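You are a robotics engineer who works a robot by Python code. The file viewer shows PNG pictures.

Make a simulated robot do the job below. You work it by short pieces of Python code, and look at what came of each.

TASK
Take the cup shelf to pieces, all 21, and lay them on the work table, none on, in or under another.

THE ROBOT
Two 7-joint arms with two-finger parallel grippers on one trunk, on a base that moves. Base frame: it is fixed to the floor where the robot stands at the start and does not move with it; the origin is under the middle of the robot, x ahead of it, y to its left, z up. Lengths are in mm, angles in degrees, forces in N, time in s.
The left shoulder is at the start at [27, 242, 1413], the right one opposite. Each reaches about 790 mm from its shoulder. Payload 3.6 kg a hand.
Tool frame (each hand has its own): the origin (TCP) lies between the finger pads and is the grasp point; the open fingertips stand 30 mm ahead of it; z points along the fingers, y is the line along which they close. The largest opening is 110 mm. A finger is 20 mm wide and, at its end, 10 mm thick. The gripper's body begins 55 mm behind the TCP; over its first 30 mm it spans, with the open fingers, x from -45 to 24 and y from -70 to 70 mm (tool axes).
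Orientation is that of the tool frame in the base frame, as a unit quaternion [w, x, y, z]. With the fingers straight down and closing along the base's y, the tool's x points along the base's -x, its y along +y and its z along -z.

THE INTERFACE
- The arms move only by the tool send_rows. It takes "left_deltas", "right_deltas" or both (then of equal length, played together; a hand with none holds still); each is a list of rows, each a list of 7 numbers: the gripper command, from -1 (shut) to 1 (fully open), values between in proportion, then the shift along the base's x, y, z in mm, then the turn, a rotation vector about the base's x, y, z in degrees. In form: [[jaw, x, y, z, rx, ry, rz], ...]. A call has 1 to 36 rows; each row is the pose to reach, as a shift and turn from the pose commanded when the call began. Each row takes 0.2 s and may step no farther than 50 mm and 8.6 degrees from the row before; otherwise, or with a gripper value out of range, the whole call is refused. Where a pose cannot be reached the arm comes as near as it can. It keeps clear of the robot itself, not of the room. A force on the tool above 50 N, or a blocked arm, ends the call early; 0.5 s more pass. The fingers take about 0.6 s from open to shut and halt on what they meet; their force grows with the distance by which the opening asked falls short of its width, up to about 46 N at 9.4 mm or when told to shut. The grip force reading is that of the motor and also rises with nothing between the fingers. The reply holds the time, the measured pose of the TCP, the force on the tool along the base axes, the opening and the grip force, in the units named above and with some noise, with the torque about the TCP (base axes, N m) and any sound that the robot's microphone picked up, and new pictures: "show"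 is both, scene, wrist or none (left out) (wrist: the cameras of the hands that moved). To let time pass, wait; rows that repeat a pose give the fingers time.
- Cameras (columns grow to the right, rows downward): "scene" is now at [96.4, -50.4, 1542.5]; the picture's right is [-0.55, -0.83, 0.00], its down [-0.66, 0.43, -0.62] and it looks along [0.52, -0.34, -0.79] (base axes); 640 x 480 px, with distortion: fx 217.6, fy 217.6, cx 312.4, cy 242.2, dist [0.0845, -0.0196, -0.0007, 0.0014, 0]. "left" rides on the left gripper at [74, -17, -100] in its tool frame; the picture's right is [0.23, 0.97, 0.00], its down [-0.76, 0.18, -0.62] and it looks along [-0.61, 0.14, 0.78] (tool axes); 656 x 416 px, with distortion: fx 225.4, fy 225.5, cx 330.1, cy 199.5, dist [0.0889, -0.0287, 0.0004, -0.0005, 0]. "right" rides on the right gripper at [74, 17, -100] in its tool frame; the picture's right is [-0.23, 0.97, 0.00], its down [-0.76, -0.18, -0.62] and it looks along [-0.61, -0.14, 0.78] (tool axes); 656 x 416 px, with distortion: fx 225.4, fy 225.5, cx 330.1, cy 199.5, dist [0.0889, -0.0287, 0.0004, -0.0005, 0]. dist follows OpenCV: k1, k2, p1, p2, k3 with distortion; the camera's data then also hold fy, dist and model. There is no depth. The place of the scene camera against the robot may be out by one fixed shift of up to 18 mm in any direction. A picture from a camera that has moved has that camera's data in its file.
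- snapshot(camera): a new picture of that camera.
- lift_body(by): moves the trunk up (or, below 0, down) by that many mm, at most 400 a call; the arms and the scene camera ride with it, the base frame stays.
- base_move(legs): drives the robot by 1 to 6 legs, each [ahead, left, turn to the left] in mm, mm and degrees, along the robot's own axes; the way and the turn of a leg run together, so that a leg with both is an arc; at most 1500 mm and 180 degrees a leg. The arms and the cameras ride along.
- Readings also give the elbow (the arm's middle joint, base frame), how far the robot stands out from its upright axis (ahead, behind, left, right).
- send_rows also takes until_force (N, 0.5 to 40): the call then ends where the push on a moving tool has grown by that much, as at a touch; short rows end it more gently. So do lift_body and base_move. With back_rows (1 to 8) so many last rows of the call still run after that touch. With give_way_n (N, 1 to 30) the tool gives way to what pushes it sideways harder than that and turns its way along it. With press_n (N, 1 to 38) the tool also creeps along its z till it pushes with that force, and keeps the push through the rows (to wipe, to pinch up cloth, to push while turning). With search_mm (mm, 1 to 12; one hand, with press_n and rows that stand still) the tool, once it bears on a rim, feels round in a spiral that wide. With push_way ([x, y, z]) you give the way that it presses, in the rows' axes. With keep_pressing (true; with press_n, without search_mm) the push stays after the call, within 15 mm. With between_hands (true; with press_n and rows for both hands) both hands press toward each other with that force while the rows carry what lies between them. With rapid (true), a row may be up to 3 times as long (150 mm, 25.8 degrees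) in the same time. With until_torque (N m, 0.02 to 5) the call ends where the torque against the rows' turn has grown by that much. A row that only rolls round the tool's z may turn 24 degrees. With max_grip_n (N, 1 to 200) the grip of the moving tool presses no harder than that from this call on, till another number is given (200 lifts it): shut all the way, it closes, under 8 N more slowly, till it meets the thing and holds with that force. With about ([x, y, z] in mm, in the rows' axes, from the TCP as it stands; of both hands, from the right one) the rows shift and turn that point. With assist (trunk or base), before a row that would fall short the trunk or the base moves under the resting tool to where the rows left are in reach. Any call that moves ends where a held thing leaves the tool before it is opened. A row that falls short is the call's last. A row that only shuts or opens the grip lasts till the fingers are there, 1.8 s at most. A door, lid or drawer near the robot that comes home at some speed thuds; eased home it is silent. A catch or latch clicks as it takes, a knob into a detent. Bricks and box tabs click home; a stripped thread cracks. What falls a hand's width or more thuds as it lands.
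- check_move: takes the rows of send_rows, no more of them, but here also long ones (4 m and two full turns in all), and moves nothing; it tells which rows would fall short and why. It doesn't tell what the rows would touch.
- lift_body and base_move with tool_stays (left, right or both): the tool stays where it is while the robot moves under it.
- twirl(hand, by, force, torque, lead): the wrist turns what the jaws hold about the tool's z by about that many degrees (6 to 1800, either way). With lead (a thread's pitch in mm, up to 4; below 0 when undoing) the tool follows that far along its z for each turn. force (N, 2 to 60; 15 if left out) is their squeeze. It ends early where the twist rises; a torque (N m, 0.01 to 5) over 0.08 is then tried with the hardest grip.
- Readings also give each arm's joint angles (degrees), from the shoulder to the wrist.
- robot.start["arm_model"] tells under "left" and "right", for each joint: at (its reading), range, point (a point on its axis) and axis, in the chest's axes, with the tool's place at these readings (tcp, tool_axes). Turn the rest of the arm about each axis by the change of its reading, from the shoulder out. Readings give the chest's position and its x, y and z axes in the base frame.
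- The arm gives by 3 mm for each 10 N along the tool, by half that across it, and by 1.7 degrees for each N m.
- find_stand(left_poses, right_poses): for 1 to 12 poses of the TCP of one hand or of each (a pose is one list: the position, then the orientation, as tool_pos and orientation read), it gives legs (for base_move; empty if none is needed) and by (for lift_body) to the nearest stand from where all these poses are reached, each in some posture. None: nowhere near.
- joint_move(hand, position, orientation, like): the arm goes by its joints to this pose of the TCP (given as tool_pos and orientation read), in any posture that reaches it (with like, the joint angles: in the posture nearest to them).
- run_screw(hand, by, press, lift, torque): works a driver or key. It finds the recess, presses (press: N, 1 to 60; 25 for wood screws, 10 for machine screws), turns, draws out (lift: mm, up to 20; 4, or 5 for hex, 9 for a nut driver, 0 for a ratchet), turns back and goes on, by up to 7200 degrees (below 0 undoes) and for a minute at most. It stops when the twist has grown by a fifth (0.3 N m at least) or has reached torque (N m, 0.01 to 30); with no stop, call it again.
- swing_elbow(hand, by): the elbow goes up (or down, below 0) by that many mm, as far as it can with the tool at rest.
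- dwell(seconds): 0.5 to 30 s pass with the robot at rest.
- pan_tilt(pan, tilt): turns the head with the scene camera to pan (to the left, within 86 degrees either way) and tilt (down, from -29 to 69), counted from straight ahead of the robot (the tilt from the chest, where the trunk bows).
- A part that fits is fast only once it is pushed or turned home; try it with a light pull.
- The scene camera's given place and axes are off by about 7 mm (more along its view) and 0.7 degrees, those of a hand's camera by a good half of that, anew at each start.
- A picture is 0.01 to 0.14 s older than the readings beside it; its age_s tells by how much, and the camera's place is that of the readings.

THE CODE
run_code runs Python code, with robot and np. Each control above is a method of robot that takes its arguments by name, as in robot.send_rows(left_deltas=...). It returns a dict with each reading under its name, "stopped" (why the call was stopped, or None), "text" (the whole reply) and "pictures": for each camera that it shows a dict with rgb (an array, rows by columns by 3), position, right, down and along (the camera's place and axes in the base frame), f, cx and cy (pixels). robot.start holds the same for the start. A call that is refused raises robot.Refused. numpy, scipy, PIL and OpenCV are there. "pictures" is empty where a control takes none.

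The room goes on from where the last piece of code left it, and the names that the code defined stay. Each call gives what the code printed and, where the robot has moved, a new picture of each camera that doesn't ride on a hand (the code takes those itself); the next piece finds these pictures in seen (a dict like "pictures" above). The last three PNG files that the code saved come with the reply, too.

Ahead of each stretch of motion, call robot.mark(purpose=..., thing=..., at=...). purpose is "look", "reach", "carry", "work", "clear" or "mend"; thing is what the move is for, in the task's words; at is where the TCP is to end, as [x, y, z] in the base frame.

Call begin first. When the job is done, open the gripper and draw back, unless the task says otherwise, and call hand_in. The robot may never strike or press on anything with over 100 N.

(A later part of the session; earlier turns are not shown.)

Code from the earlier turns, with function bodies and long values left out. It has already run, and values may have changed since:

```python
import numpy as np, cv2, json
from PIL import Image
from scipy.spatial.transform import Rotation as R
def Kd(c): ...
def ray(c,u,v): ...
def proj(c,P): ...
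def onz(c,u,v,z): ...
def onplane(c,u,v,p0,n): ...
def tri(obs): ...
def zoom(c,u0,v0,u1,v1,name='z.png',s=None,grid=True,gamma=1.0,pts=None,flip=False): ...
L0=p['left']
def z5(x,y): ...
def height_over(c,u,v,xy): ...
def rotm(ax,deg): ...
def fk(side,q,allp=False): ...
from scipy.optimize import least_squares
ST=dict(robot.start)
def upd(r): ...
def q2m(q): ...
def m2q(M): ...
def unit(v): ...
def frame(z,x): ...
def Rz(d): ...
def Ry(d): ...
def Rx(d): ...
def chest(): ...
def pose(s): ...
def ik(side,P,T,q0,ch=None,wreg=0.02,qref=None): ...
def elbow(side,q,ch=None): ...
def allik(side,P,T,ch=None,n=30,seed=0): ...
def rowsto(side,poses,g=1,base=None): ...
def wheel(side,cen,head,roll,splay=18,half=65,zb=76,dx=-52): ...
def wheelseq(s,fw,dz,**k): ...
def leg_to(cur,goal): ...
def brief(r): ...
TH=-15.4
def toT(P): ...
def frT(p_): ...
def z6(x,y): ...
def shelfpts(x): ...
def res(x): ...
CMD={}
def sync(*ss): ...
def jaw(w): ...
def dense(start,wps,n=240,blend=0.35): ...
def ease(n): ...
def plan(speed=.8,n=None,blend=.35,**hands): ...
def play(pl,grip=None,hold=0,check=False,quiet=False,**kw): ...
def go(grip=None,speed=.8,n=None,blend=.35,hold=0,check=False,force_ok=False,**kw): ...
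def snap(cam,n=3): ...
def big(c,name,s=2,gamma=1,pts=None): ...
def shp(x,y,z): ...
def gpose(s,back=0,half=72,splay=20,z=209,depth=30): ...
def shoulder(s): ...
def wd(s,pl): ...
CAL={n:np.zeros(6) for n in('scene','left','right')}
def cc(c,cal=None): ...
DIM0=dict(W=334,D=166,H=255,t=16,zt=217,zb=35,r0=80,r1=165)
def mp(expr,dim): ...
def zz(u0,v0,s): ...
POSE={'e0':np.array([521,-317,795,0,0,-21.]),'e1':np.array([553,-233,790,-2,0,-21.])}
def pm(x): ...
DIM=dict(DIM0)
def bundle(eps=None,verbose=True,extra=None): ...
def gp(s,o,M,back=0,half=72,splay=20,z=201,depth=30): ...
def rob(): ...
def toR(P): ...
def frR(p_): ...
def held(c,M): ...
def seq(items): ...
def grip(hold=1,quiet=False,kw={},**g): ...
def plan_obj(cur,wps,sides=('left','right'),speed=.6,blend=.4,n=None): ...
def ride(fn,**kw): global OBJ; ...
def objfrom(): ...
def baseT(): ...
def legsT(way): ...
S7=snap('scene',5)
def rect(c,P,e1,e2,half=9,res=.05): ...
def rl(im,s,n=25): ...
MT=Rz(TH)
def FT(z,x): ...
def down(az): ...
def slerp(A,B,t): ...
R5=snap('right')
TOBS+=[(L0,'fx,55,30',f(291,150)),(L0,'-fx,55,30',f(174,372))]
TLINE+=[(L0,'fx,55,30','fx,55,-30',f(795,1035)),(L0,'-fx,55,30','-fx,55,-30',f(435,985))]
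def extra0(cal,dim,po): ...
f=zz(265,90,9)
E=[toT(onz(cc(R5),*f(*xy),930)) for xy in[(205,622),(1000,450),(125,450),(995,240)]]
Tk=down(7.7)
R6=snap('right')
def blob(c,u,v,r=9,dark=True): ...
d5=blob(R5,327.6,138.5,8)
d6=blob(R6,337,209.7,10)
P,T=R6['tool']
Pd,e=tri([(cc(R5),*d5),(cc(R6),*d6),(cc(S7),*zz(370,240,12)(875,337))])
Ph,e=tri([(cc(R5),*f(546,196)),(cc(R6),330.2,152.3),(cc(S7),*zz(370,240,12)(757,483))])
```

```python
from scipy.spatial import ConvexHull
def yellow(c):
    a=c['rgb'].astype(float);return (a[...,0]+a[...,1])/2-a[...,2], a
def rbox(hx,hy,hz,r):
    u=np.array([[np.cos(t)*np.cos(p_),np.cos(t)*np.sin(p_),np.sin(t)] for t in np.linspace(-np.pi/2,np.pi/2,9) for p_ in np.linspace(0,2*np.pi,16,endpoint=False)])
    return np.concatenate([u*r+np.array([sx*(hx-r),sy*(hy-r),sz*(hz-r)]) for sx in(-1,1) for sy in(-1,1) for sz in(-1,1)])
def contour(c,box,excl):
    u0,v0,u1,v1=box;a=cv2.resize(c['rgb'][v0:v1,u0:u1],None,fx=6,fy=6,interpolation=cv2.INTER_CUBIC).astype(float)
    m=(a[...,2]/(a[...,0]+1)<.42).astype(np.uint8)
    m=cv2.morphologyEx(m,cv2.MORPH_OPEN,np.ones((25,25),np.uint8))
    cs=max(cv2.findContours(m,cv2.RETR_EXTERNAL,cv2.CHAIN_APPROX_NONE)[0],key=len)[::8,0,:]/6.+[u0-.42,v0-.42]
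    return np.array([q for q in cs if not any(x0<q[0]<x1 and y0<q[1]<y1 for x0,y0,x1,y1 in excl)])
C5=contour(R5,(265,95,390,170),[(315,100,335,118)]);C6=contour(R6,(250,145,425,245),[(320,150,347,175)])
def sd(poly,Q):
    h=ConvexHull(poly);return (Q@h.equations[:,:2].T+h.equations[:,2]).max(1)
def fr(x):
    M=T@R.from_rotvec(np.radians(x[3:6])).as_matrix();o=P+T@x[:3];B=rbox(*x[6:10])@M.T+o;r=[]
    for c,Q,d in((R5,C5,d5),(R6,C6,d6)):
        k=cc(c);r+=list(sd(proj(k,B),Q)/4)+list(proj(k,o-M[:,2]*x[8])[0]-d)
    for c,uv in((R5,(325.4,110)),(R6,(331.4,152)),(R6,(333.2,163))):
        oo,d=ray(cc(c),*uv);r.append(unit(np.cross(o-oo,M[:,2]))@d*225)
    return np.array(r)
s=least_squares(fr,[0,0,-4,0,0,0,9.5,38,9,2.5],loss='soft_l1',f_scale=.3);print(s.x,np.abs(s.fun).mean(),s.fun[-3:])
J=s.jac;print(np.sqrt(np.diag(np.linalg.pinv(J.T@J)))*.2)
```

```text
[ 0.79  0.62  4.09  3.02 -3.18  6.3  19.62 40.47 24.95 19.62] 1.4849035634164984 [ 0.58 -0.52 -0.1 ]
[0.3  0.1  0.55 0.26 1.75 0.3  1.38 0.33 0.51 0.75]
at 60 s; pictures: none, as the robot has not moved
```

```python
def contour(c,box,excl):
    u0,v0,u1,v1=box;a=cv2.resize(c['rgb'][v0:v1,u0:u1],None,fx=6,fy=6,interpolation=cv2.INTER_CUBIC).astype(float)
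    m=((a[...,1]-a[...,2])/(a[...,0]+1)>.385).astype(np.uint8)
    m=cv2.morphologyEx(m,cv2.MORPH_CLOSE,np.ones((25,25),np.uint8));m=cv2.morphologyEx(m,cv2.MORPH_OPEN,cv2.getStructuringElement(2,(25,25)))
    cs=max(cv2.findContours(m,cv2.RETR_EXTERNAL,cv2.CHAIN_APPROX_NONE)[0],key=len)[::8,0,:]/6.+[u0-.42,v0-.42]
    return np.array([q for q in cs if not any(x0<q[0]<x1 and y0<q[1]<y1 for x0,y0,x1,y1 in excl)])
C5=contour(R5,(265,95,390,170),[(315,100,335,118)]);C6=contour(R6,(250,145,425,245),[(320,150,347,175)])
s=least_squares(fr,[0,0,-4,0,0,0,9.5,38,9,2.5],loss='soft_l1',f_scale=.3);print(s.x,np.abs(s.fun).mean(),s.fun[-3:])
J=s.jac;print(np.sqrt(np.diag(np.linalg.pinv(J.T@J)))*.2)
im=cv2.resize(R6['rgb'][145:245,250:425],None,fx=6,fy=6,interpolation=cv2.INTER_CUBIC)
for q in C6: cv2.circle(im,(int((q[0]-250+.5)*6),int((q[1]-145+.5)*6)),1,(255,0,0),-1)
Image.fromarray(im).save('a.png')
```

```text
[ 1.72  0.29 -2.28  2.02  1.18  0.9  11.78 38.95 12.4   5.78] 0.1799715103276391 [ 0.94 -0.34  0.38]
[0.14 0.07 0.24 0.21 0.84 0.17 0.16 0.14 0.21 0.38]
at 60 s; pictures: a.png
```

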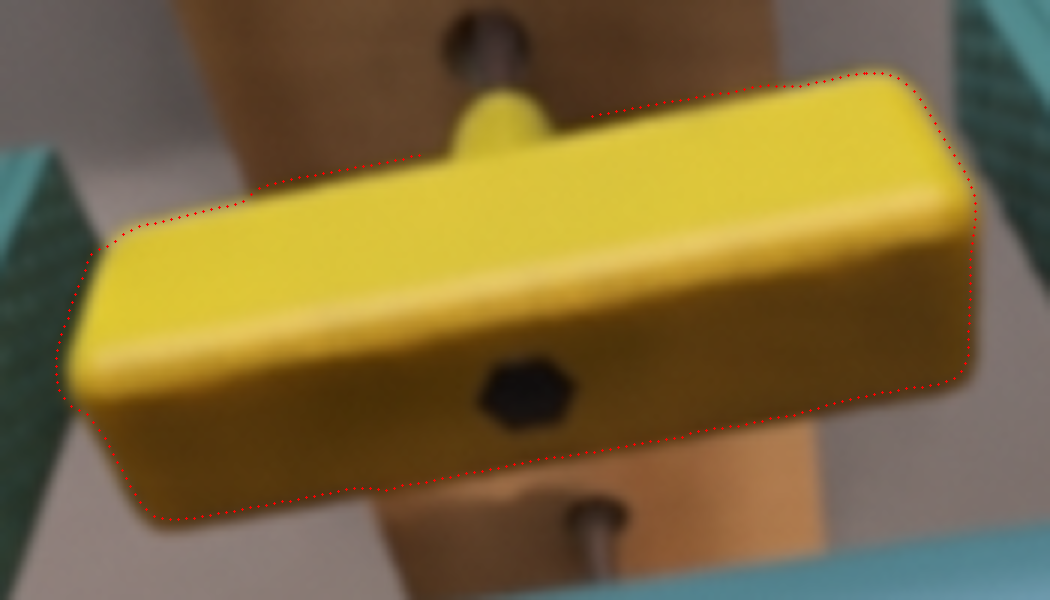

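```python
Pc,Tc=CMD['right'];Tg=Tc@Rx(2.0);Pg=Pc+Tc@np.array([.6,.3,0])
r=play({'right':[(Pg,Tg)]*2},grip={'right':[jaw(88),jaw(84)]},quiet=True)
r=grip(right=-1,kw=dict(max_grip_n=200))
KEYHOME=(Pg.copy(),Tg.copy());KEYHOME_meas=pose('right')
robot.mark(purpose='carry',thing='hex key',at=list(frT([281,102,1245])))
r=go(right=[(Pg-Tg[:,2]*30,Tg),(Pg+[0,0,95],Tk)],speed=.45,hold=2)
R7=snap('right',5);S8=snap('scene',5);zoom(cc(R7),250,70,430,250,'c.png',gamma=.8);zoom(cc(S8),400,190,520,310,'a.png',gamma=.8)
```

```text
t=62.1 stopped=None
L p=[648.8, -748.6, 1036.1] F=[2.5, -3.9, -3.6] M=[0.38, -0.35, 0.04] w=15.9 g=46.0 q=[39, -4, -87, 94, 3, -117, -58]
R p=[962.1, -690.6, 919.8] F=[-0.3, 0.0, 0.8] M=[-0.06, 0.06, -0.04] w=75.2 g=45.8 q=[78, 38, -108, 51, 118, -70, -67]
right joints allow a turn about the tool's z of: [250.0, -110.0]
t=64.0 stopped=None
L p=[648.8, -748.6, 1036.1] F=[2.7, -4.1, -2.4] M=[0.32, -0.41, -0.04] w=15.9 g=45.7 q=[39, -4, -87, 94, 3, -117, -58]
R p=[962.5, -692.7, 1015.4] F=[-0.8, -0.1, -1.2] M=[-0.01, 0.01, -0.03] w=75.2 g=45.6 q=[89, 44, -107, 63, 122, -84, -56]
right joints allow a turn about the tool's z of: [240.0, -120.0]
at 64 s; pictures: scene, c.png, a.png
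```

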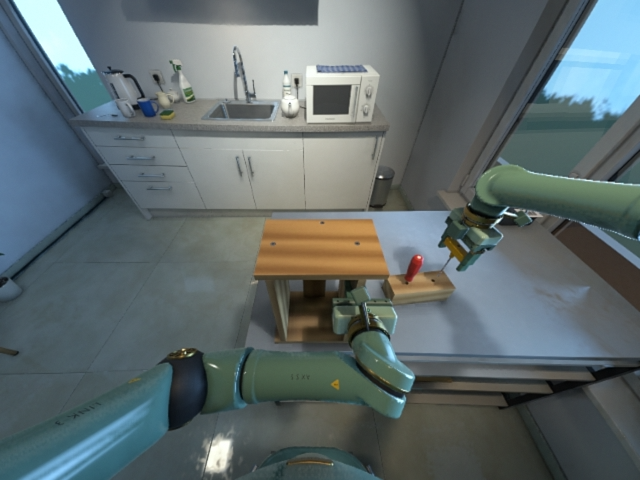

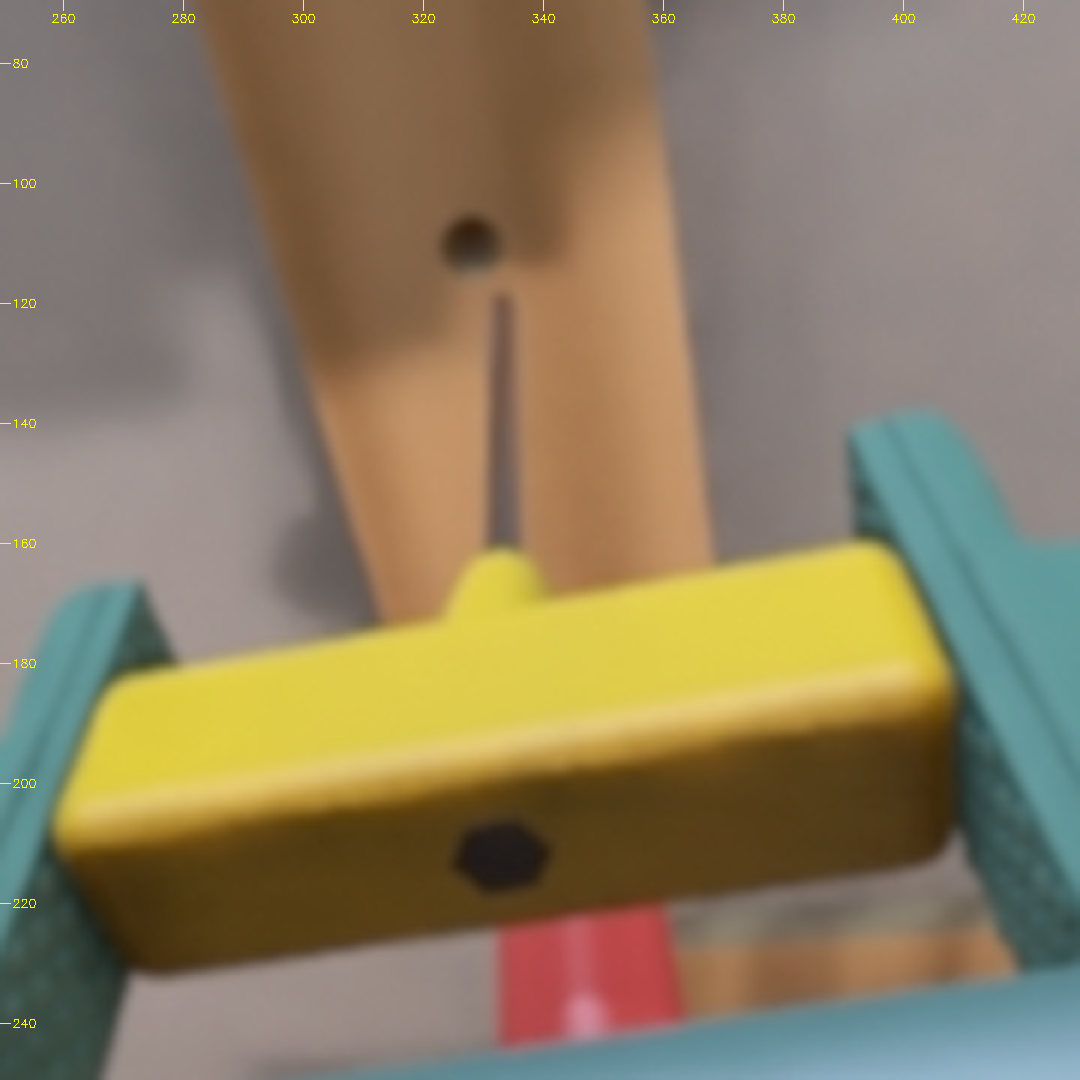

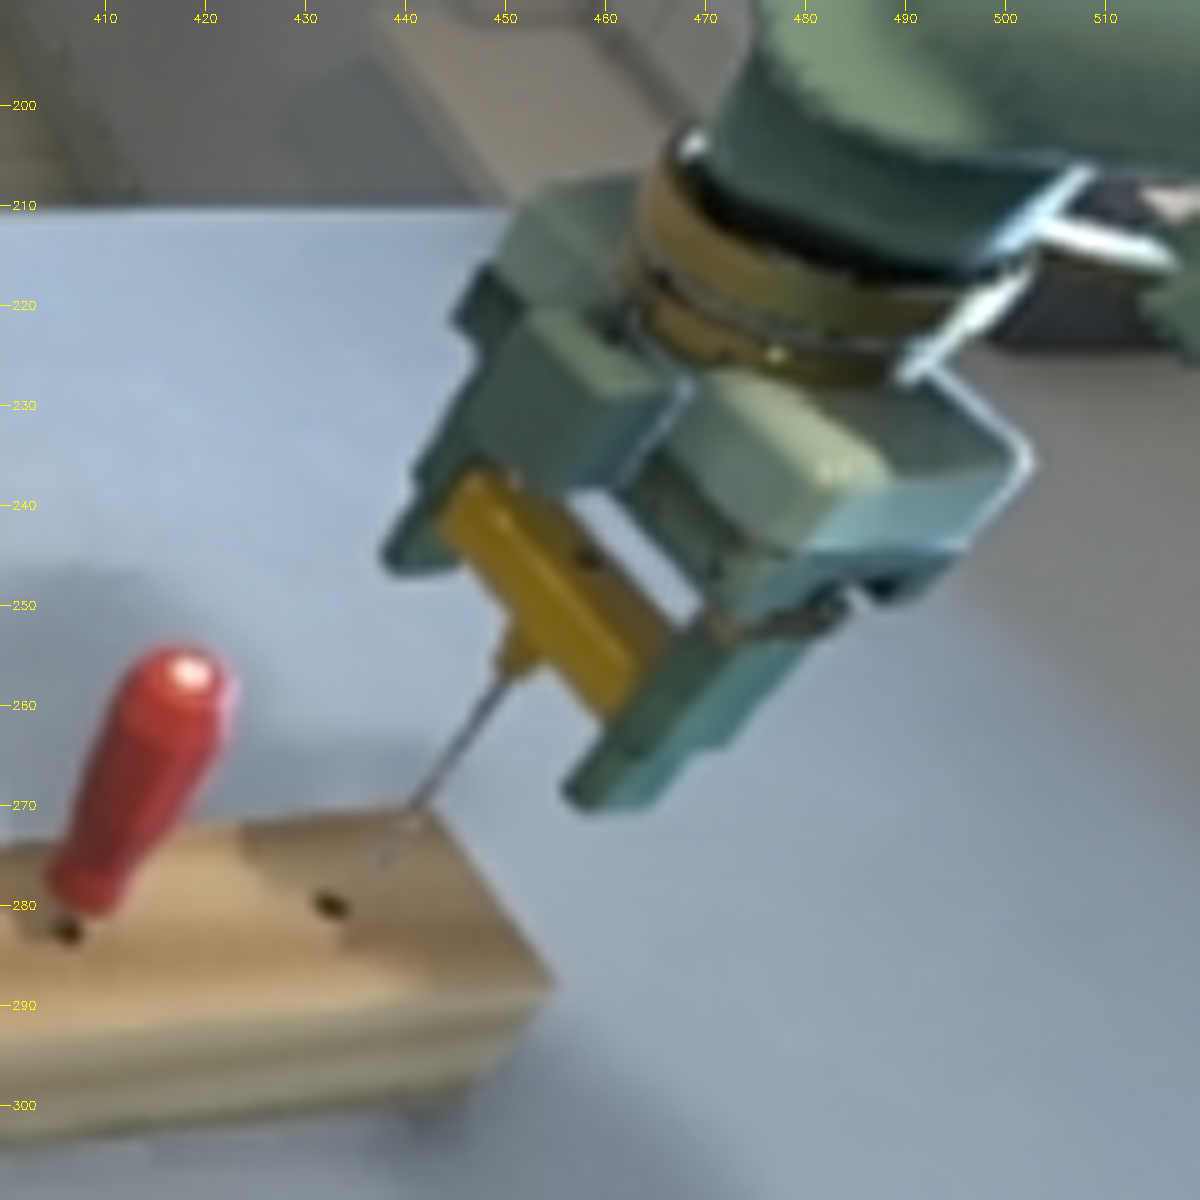

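```python
LM={}  # landmarks: name -> list of (camera, uv)
f8=zz(400,190,10);f7=zz(250,70,6)
LM['hole']=[(R5,f(546,196)),(R6,(330.2,152.3)),(R7,blob(R7,328,110,8)),(S8,f8(331,906))]
LM['mark']=[(R5,d5),(R6,d6),(S7,zz(370,240,12)(875,337))]
LM['mark2']=[(R7,blob(R7,333,212,11)),(S8,f8(589,559))]
LM['tip']=[(R7,(333.1,118.4)),(S8,f8(378,862))]
LM['dhole']=[(R5,f(694,830)),(R6,zz(250,120,6)(596,665)),(S8,f8(66,932))]
LM['bc']=[(R5,(351,35.5)),(R6,(372.3,54.5)),(S8,f8(556,984))]
LM['bd']=[(R5,(271,58.5)),(R6,(254.7,85)),(S8,f8(432,803))]
def extra1(cal,dim,po):
    r=list(extra0(cal,dim,po))
    for n,ob in LM.items():
        ks=[(cc(c,cal),*uv) for c,uv in ob];X=tri(ks)[0]
        for k,u,v in ks: r+=list((proj(k,X)[0]-[u,v])/.6)
    return np.array(r)
bundle(extra=extra1)
P,T=R7['tool']
for n,ob in LM.items():
    X,e=tri([(cc(c),*uv) for c,uv in ob]);print(n,toT(X),e,T.T@(X-P))
for z in(110,114,118,122): print(T.T@(onplane(cc(R7),333.1,118.4,P+T[:,2]*z,T[:,2])-P))
scr=[onz(cc(S8),*blob(S8,u,v,5),1129) for u,v in[(357.5,243),(322.5,222),(273.5,243)]];print([toT(x) for x in scr])
```

```text
{'scene': [-5.23, -0.15, 1.1, -0.63, -0.05, -0.46], 'left': [1.27, -2.76, -5.59, -0.53, -0.35, 0.33], 'right': [-3.9, -2.86, -3.07, -0.58, 0.09, -0.07]}
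{'W': np.float64(330.2), 'D': np.float64(159.4), 'H': np.float64(251.3), 't': np.float64(16.5), 'zt': np.float64(212.0), 'zb': np.float64(33.5), 'r0': np.float64(80.4), 'r1': np.float64(148.7), 'fx': np.float64(9.7)}
{'e0': [517.33, -311.03, 799.2, -0.05, 0.02, -20.55], 'e1': [547.14, -239.04, 790.71, -3.6, 0.69, -22.73]}
rms 0.66 [('right', 'e1', '0,-W/2,H', np.float64(1.6)), ('scene', 'e0', '0,W/2,H', np.float64(1.6)), ('left', 'e1', '0,-W/2+t,zb', np.float64(1.5)), ('right', 'e0', '0,-W/2,0', np.float64(1.3)), ('left', 'e1', '0,-W/2+t,zt', np.float64(1.0)), ('left', 'e1', '0,-W/2+t,H', np.float64(1.0))]
hole [574.29 193.04 864.82] [0.4, 1.3, 0.5, 0.5] [ -0.26  -5.15 150.55]
mark [575.62 190.31 932.89] [0.7, 0.5, 0.2] [ 0.29 -1.83 82.5 ]
mark2 [ 575.68  189.82 1029.5 ] [0.4, 0.4] [ -0.27  -0.72 -14.1 ]
tip [575.45 187.89 894.77] [0.5, 0.5] [ -0.01   0.29 120.63]
dhole [487.5  181.71 865.45] [0.4, 0.9, 1.0] [-87.78  -6.28 150.4 ]
bc [631.53 165.02 863.93] [0.5, 0.5, 0.5] [ 52.42  30.71 151.37]
bd [622.49 235.18 865.07] [0.8, 1.6, 0.9] [ 53.44 -40.01 149.79]
[  3.94   1.45 110.  ]
[  2.54   1.17 114.  ]
[  1.15   0.89 118.  ]
[ -0.25   0.62 122.  ]
[array([ 281.28,  101.6 , 1129.  ]), array([ 209.2 ,  168.48, 1129.  ]), array([ 102.17,   99.21, 1129.  ])]
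at 64 s; pictures: none, as the robot has not moved
```

```python
TIP=np.array([0,.5,121.]);ZS=1129.
def tippose(Ptip,T): return np.array(Ptip)-T@TIP,T
Ts=down(7.7)
w=[(frT([520,170,1230]),Tk),(frT([400,130,1300]),Ts),tippose(scr[0]+[0,0,30],Ts)]
print(go(right=w,check=True))
r=go(right=w,speed=.85,hold=1)
R8=snap('right',5);S9=snap('scene',5);big(cc(R8),'b.png',pts=scr);zoom(cc(R8),290,70,380,160,'c.png',gamma=.8,pts=scr)
```

```text
every row is in reach
t=67.4 stopped=None
L p=[648.7, -748.5, 1036.1] F=[2.7, -4.1, -2.0] M=[0.3, -0.37, 0.02] w=15.9 g=45.9 q=[39, -4, -87, 94, 3, -117, -58]
R p=[652.8, -699.2, 1276.7] F=[0.0, -0.9, 0.2] M=[0.01, -0.01, -0.02] w=75.2 g=45.5 q=[125, 21, -109, 88, 153, -103, -6]
right joints allow a turn about the tool's z of: [190.0, -210.0]
at 67 s; pictures: scene, b.png, c.png
```

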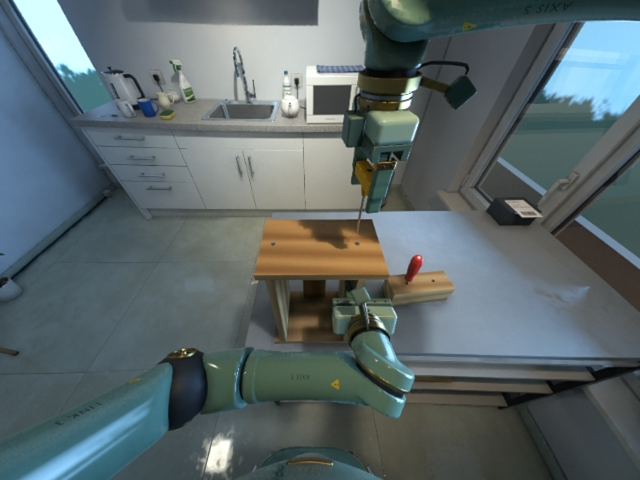

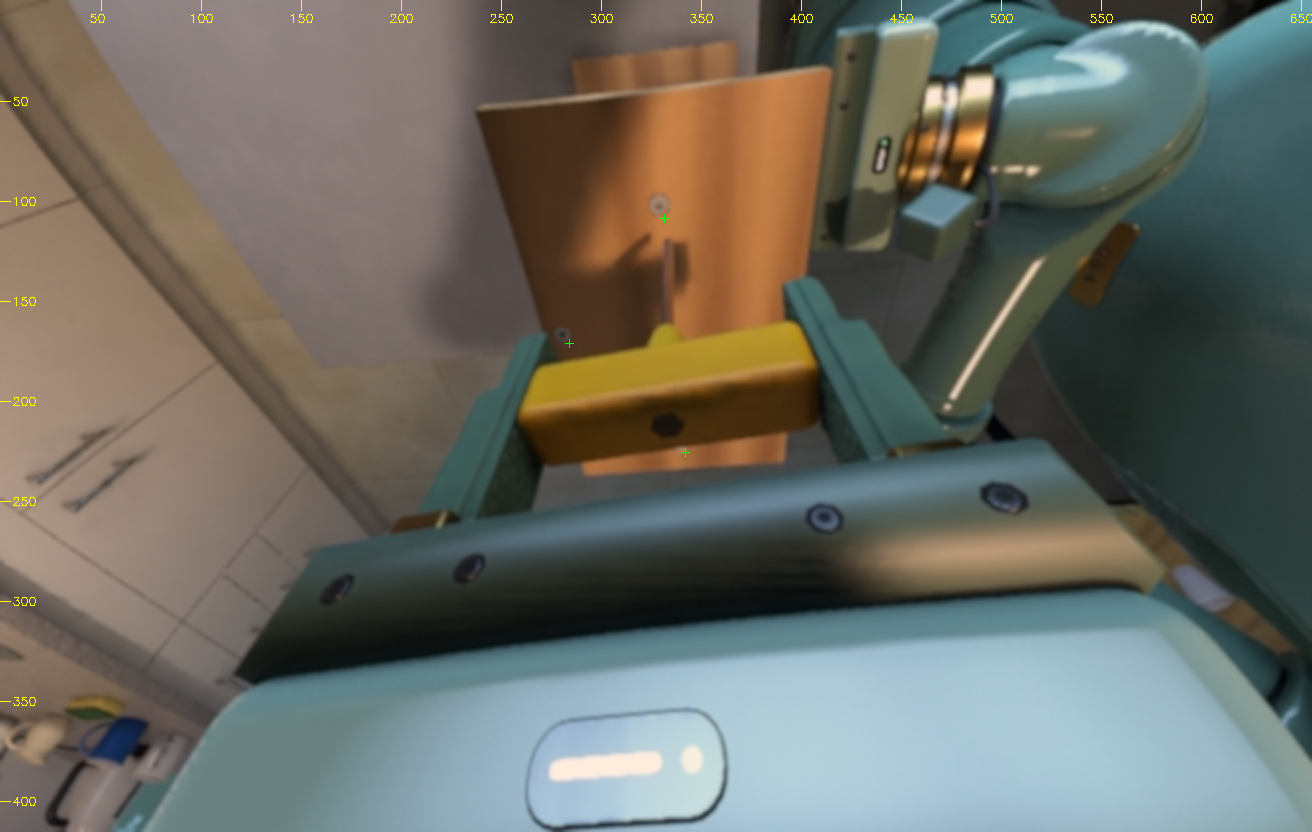

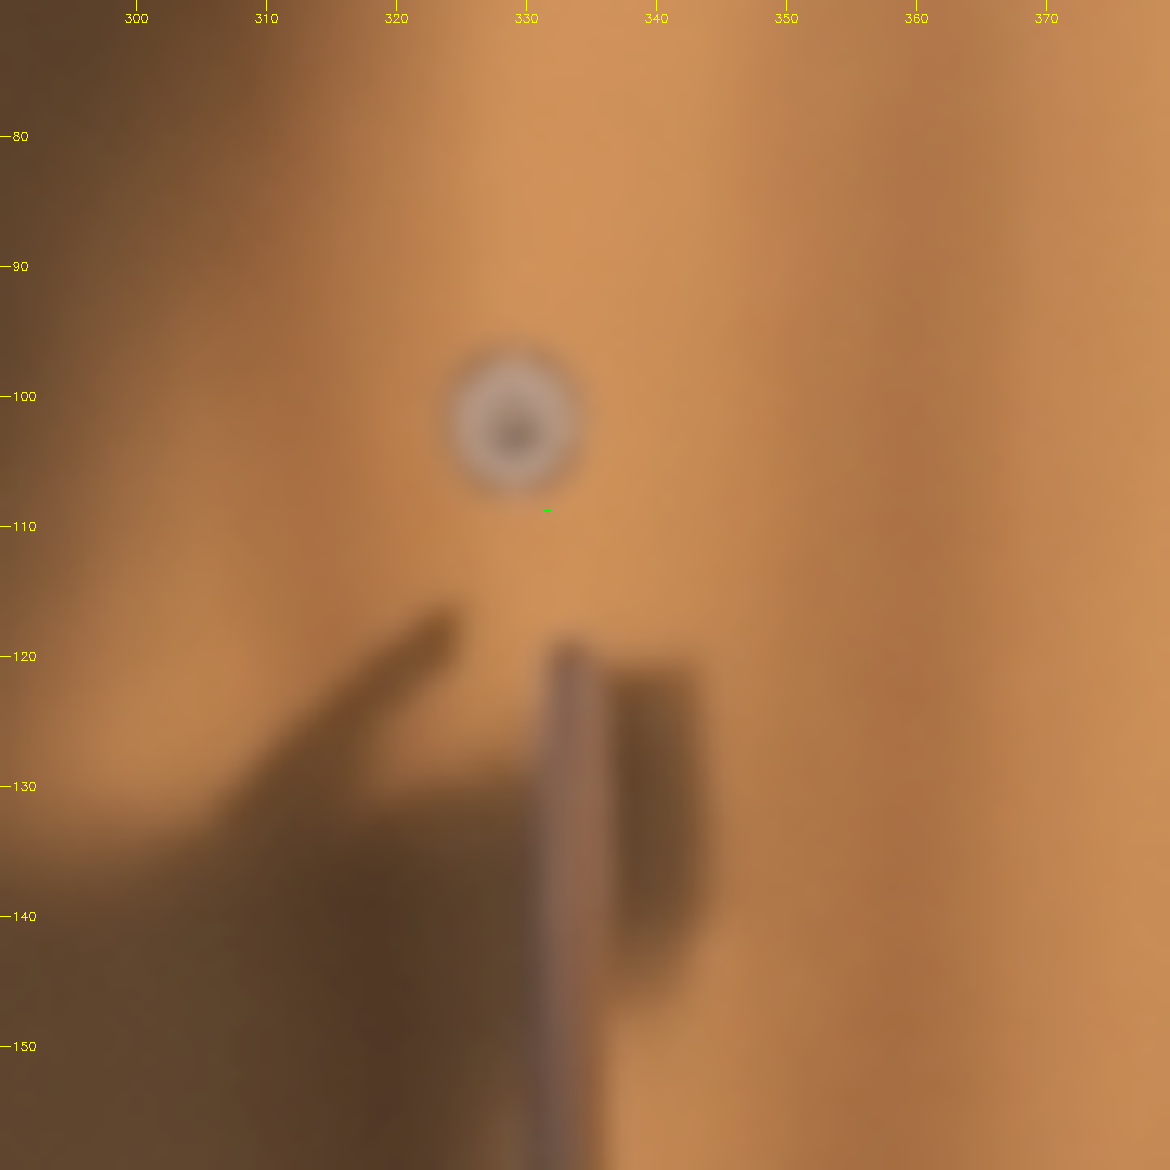

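```python
print(toT(CMD['right'][0]),toT(pose('right')[0]),np.degrees(R.from_matrix(pose('right')[1]@CMD['right'][1].T).as_rotvec()),ST['chest position'])
zoom(cc(S9),330,200,400,285,'a.png',gamma=.8,pts=[pose('right')[0]+pose('right')[1]@TIP]);zoom(cc(S9),245,205,345,290,'b.png',gamma=.8)
zoom(cc(R8),225,10,430,250,'c.png',gamma=.6)
```

```text
[ 281.21  102.09 1280.  ] [ 279.12  100.53 1276.7 ] [-0.33  0.25  0.48] [449.8, -1099.6, 1323.6]
at 67 s; pictures: a.png, b.png, c.png
```

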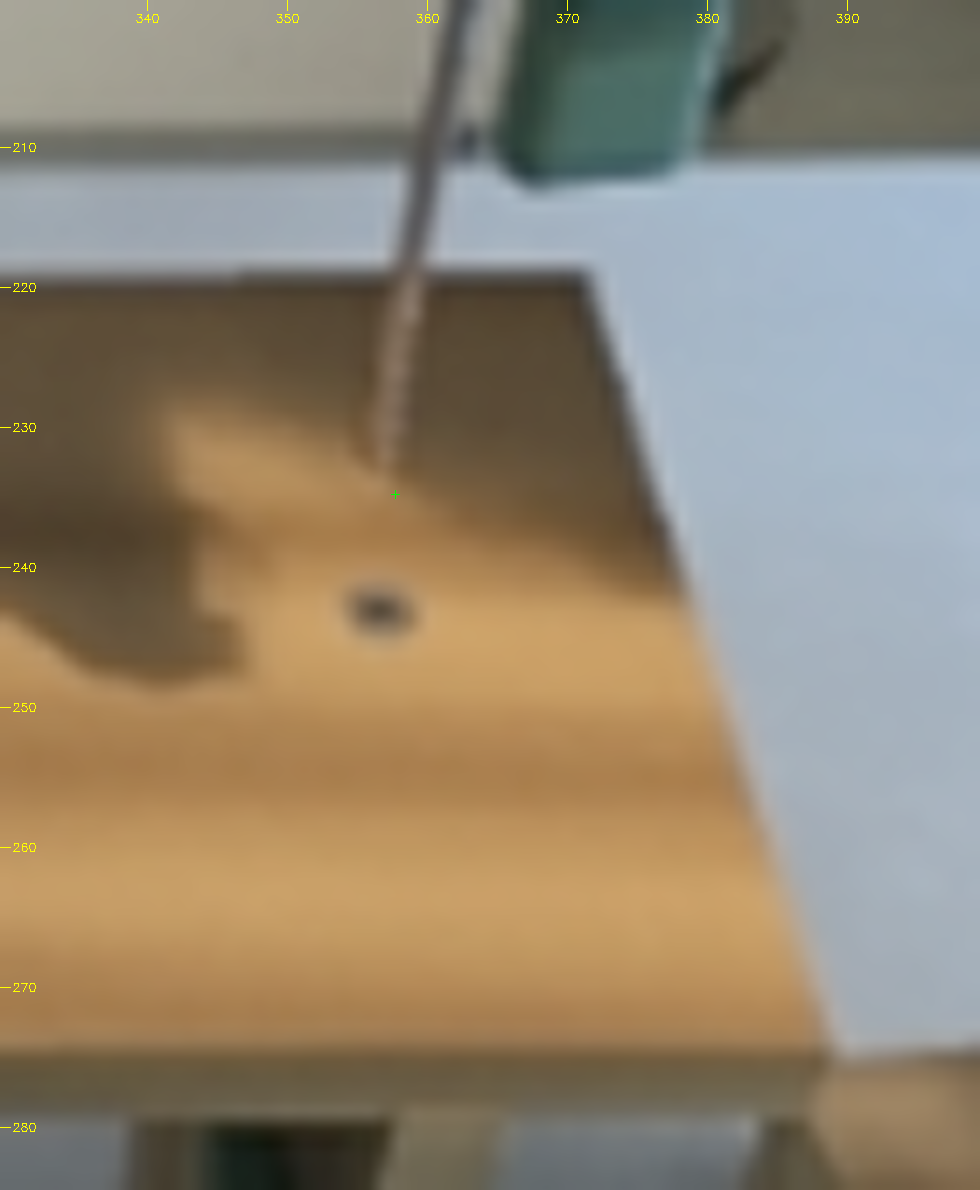

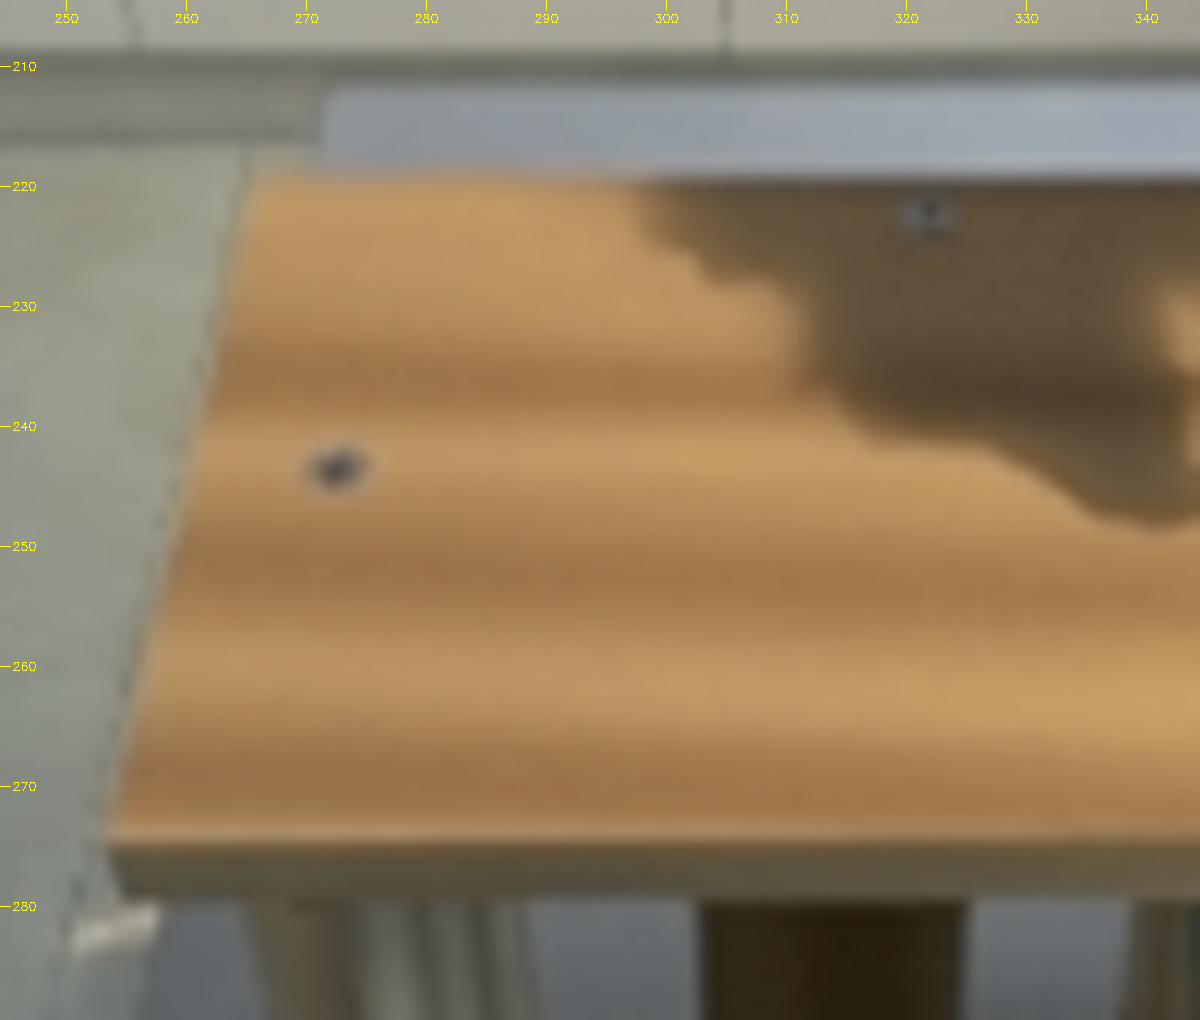

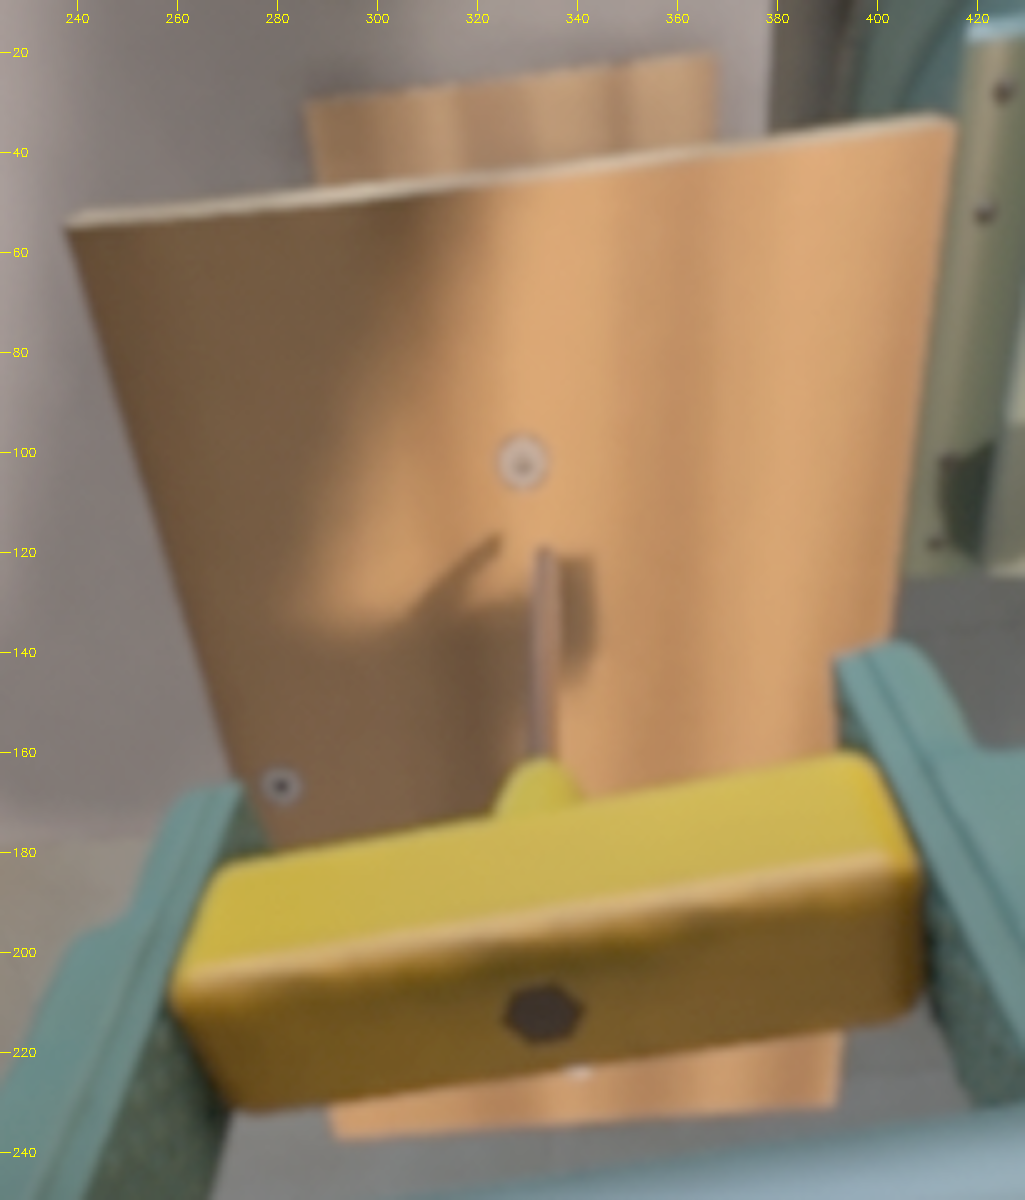

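```python
fa=zz(330,200,14);fb=zz(245,205,12);fc=zz(225,10,5)
pairs={'s1':(fa(381,610),(329.1,101.8)),'s2':(fb(927,214),fc(282,786)),'s3':(fb(337,469),fc(579,1071)),'tip':(fa(381,487),(333.4,119.3)),
 'cFR':(fa(836,1055),fc(958,124)),'cBR':(fa(589,271),fc(63,230)),'cFL':(fb(103,842),fc(836,1106)),'cBL':(fb(247,178),fc(337,1139))}
X={}
for n,(a,b) in pairs.items():
    X[n],e=tri([(cc(S9),*a),(cc(R8),*b)]);print(n,toT(X[n]),e)
P,T=R8['tool'];print('tip model',toT(P+T@TIP),T.T@(X['tip']-P))
print(Rz(-TH)@(X['s1']-X['tip']))
print('bottom side corners',[toT(onz(cc(R8),*fc(*xy),815)) for xy in[(303,100),(716,53)]])
```

```text
s1 [ 284.57  105.07 1123.59] [2.5, 2.5]
s2 [ 210.28  174.64 1122.5 ] [2.1, 2.1]
s3 [ 101.38  102.33 1124.86] [0.8, 0.8]
tip [ 278.24  100.95 1154.56] [1.3, 1.3]
cFR [ 333.41   22.74 1123.66] [2.1, 2.1]
cBR [ 331.42  187.26 1123.38] [2.2, 2.2]
cFL [  76.44   19.97 1124.8 ] [2.0, 2.0]
cBL [  72.34  186.48 1121.53] [1.3, 1.3]
tip model [ 278.87   99.23 1155.71] [ -0.38  -1.3  122.14]
[  6.33   4.11 -30.97]
bottom side corners [array([334.3 , 184.42, 815.  ]), array([334.85,  24.45, 815.  ])]
at 67 s; pictures: none, as the robot has not moved
```

```python
def offs(c,tipuv,scuv,zs,tz=121):
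    P,T=c['tool'];k=cc(c);tp=onplane(k,*tipuv,P+T[:,2]*tz,T[:,2]);return onz(k,*scuv,zs)-tp,tp
d,tp=offs(R8,(333.4,119.3),(329.1,101.8),1129);print(Rz(-TH)@d,toT(tp))
robot.mark(purpose='work',thing='first screw of the upper side',at=list(CMD['right'][0]+d))
r=go(right=[(CMD['right'][0]+d+[0,0,9],Ts)],n=4,hold=2)
print(toT(CMD['right'][0]),toT(pose('right')[0]),np.degrees(R.from_matrix(pose('right')[1]@CMD['right'][1].T).as_rotvec()))
R9=snap('right',5);S10=snap('scene',5);zoom(cc(R9),305,90,365,150,'c.png',gamma=.8);zoom(cc(S10),330,210,390,260,'a.png',gamma=.8)
```

```text
[  8.58   3.39 -26.7 ] [ 279.83  100.28 1155.7 ]
t=68.7 stopped=None
L p=[648.7, -748.5, 1036.1] F=[2.1, -3.3, -2.7] M=[0.33, -0.35, -0.02] w=15.9 g=46.2 q=[39, -4, -87, 94, 3, -117, -58]
R p=[664.1, -698.6, 1261.4] F=[0.0, -0.5, -1.5] M=[-0.02, 0.0, 0.0] w=75.2 g=45.8 q=[124, 23, -110, 90, 150, -101, -6]
right joints allow a turn about the tool's z of: [200.0, -210.0]
[ 289.8   105.48 1262.3 ] [ 289.86  104.11 1261.4 ] [-0.21  0.36  0.48]
at 69 s; pictures: scene, c.png, a.png
```

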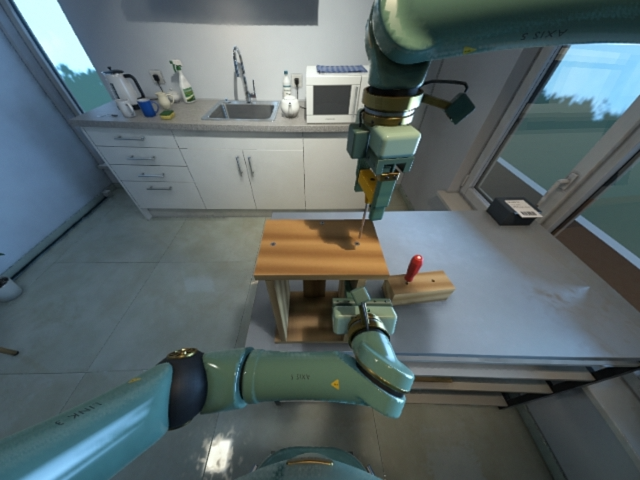

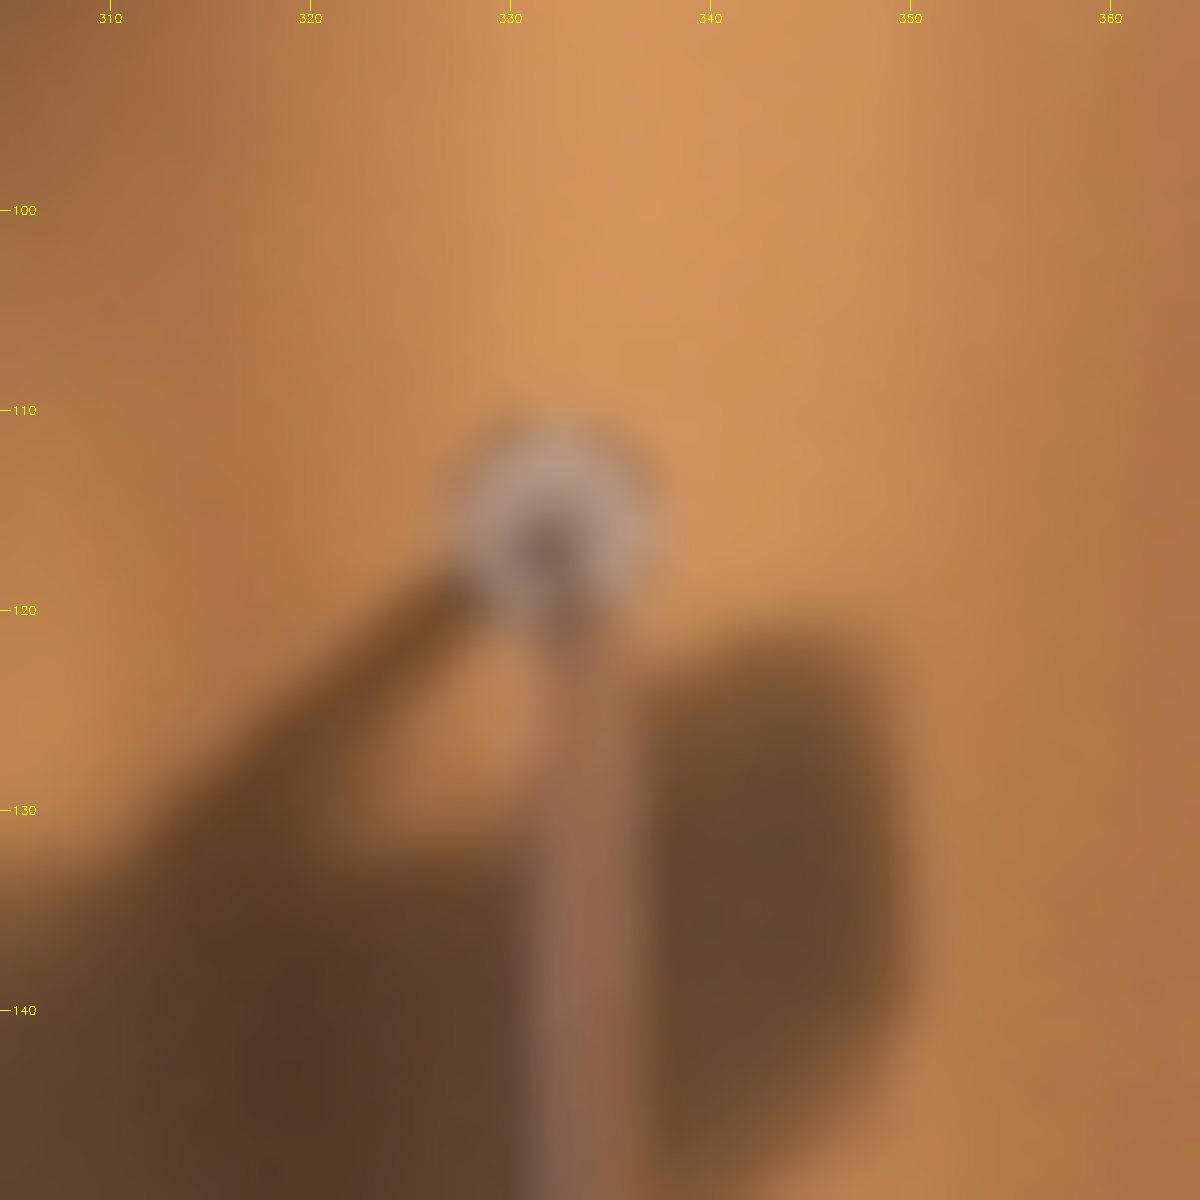

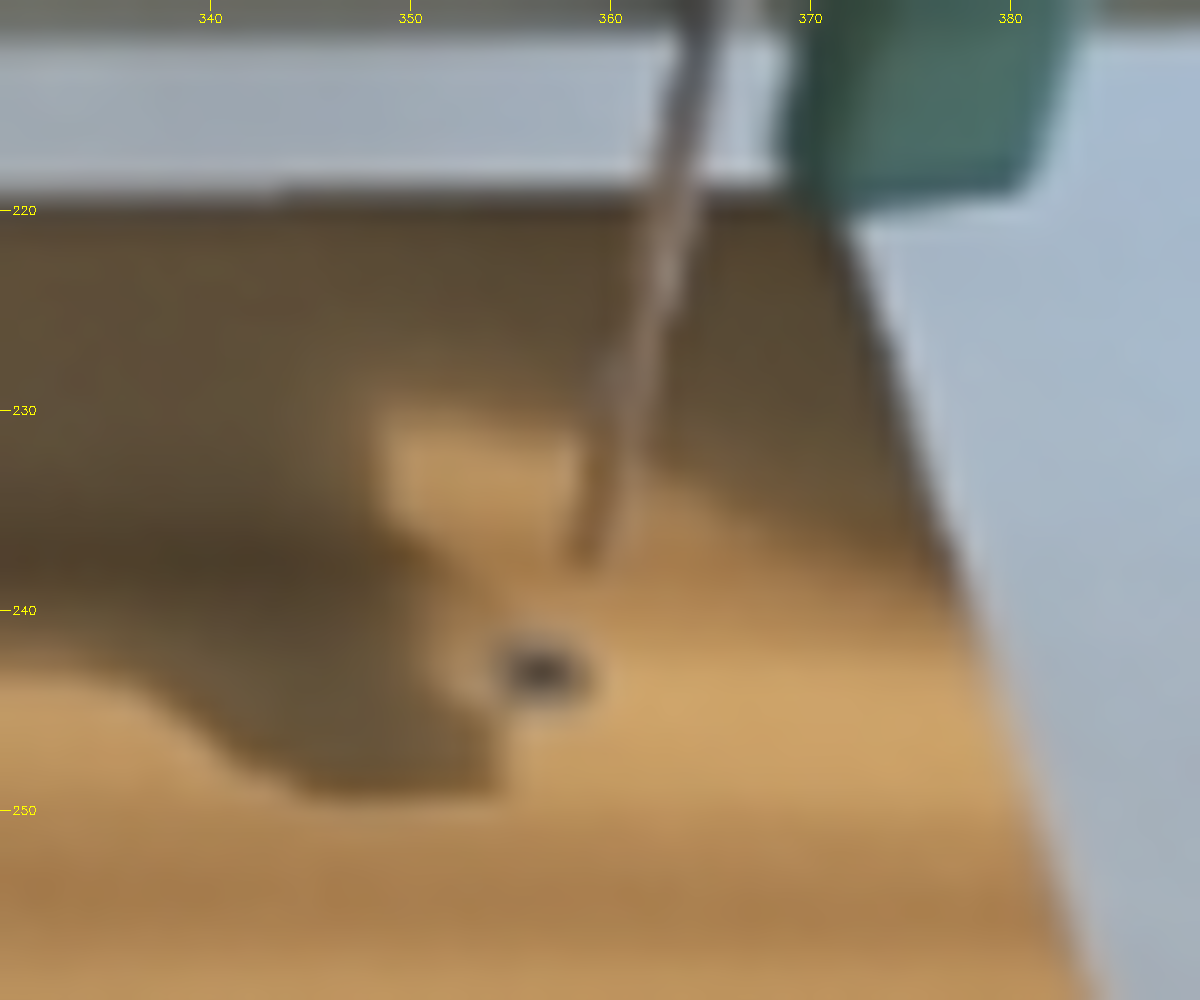

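```python
a,e1=tri([(cc(S10),356.6,243.1),(cc(R9),332.2,115.8)]);b,e2=tri([(cc(S10),359.3,237.0),(cc(R9),333.5,121.2)])
P,T=R9['tool'];print(toT(a),toT(b),e1,e2,Rz(-TH)@(a-b),T.T@(b-P))
b2,e=tri([(cc(S8),*f8(384,854)),(cc(R7),333.2,120.5)]);print(R7['tool'][1].T@(b2-R7['tool'][0]),e)
for z in(113,116,119): print(T.T@(onplane(cc(R9),333.5,121.2,P+T[:,2]*z,T[:,2])-P))
```

```text
[ 283.9   105.21 1123.57] [ 286.02  103.89 1143.57] [2.2, 2.2] [1.8, 1.8] [ -2.12   1.32 -20.  ] [ -3.16  -0.84 117.85]
[ -0.28   0.42 116.05] [0.3, 0.3]
[  0.07   0.68 113.  ]
[ -1.01   0.47 116.  ]
[ -2.1    0.27 119.  ]
at 69 s; pictures: none, as the robot has not moved
```

```python
TIP=np.array([-.5,.5,116.])
r=go(right=[(CMD['right'][0]+MT@np.array([-1.7,1.4,-11.5]),Ts)],n=3,hold=2)
R10=snap('right',5);S11=snap('scene',5);zoom(cc(R10),305,90,365,150,'c.png',gamma=.8);zoom(cc(S11),330,210,390,260,'a.png',gamma=.8)
print(toT(CMD['right'][0]),toT(pose('right')[0]))
```

```text
t=69.8 stopped=None
L p=[648.7, -748.4, 1036.1] F=[3.2, -3.4, -2.6] M=[0.33, -0.42, -0.15] w=15.9 g=45.6 q=[39, -4, -87, 94, 3, -117, -58]
R p=[663.7, -696.4, 1250.5] F=[-0.1, 1.5, -0.5] M=[0.01, 0.01, 0.02] w=75.2 g=46.0 q=[122, 23, -110, 90, 148, -100, -6]
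right joints allow a turn about the tool's z of: [200.0, -210.0]
[ 288.1   106.88 1250.8 ] [ 288.89  106.13 1250.5 ]
at 70 s; pictures: scene, c.png, a.png
```

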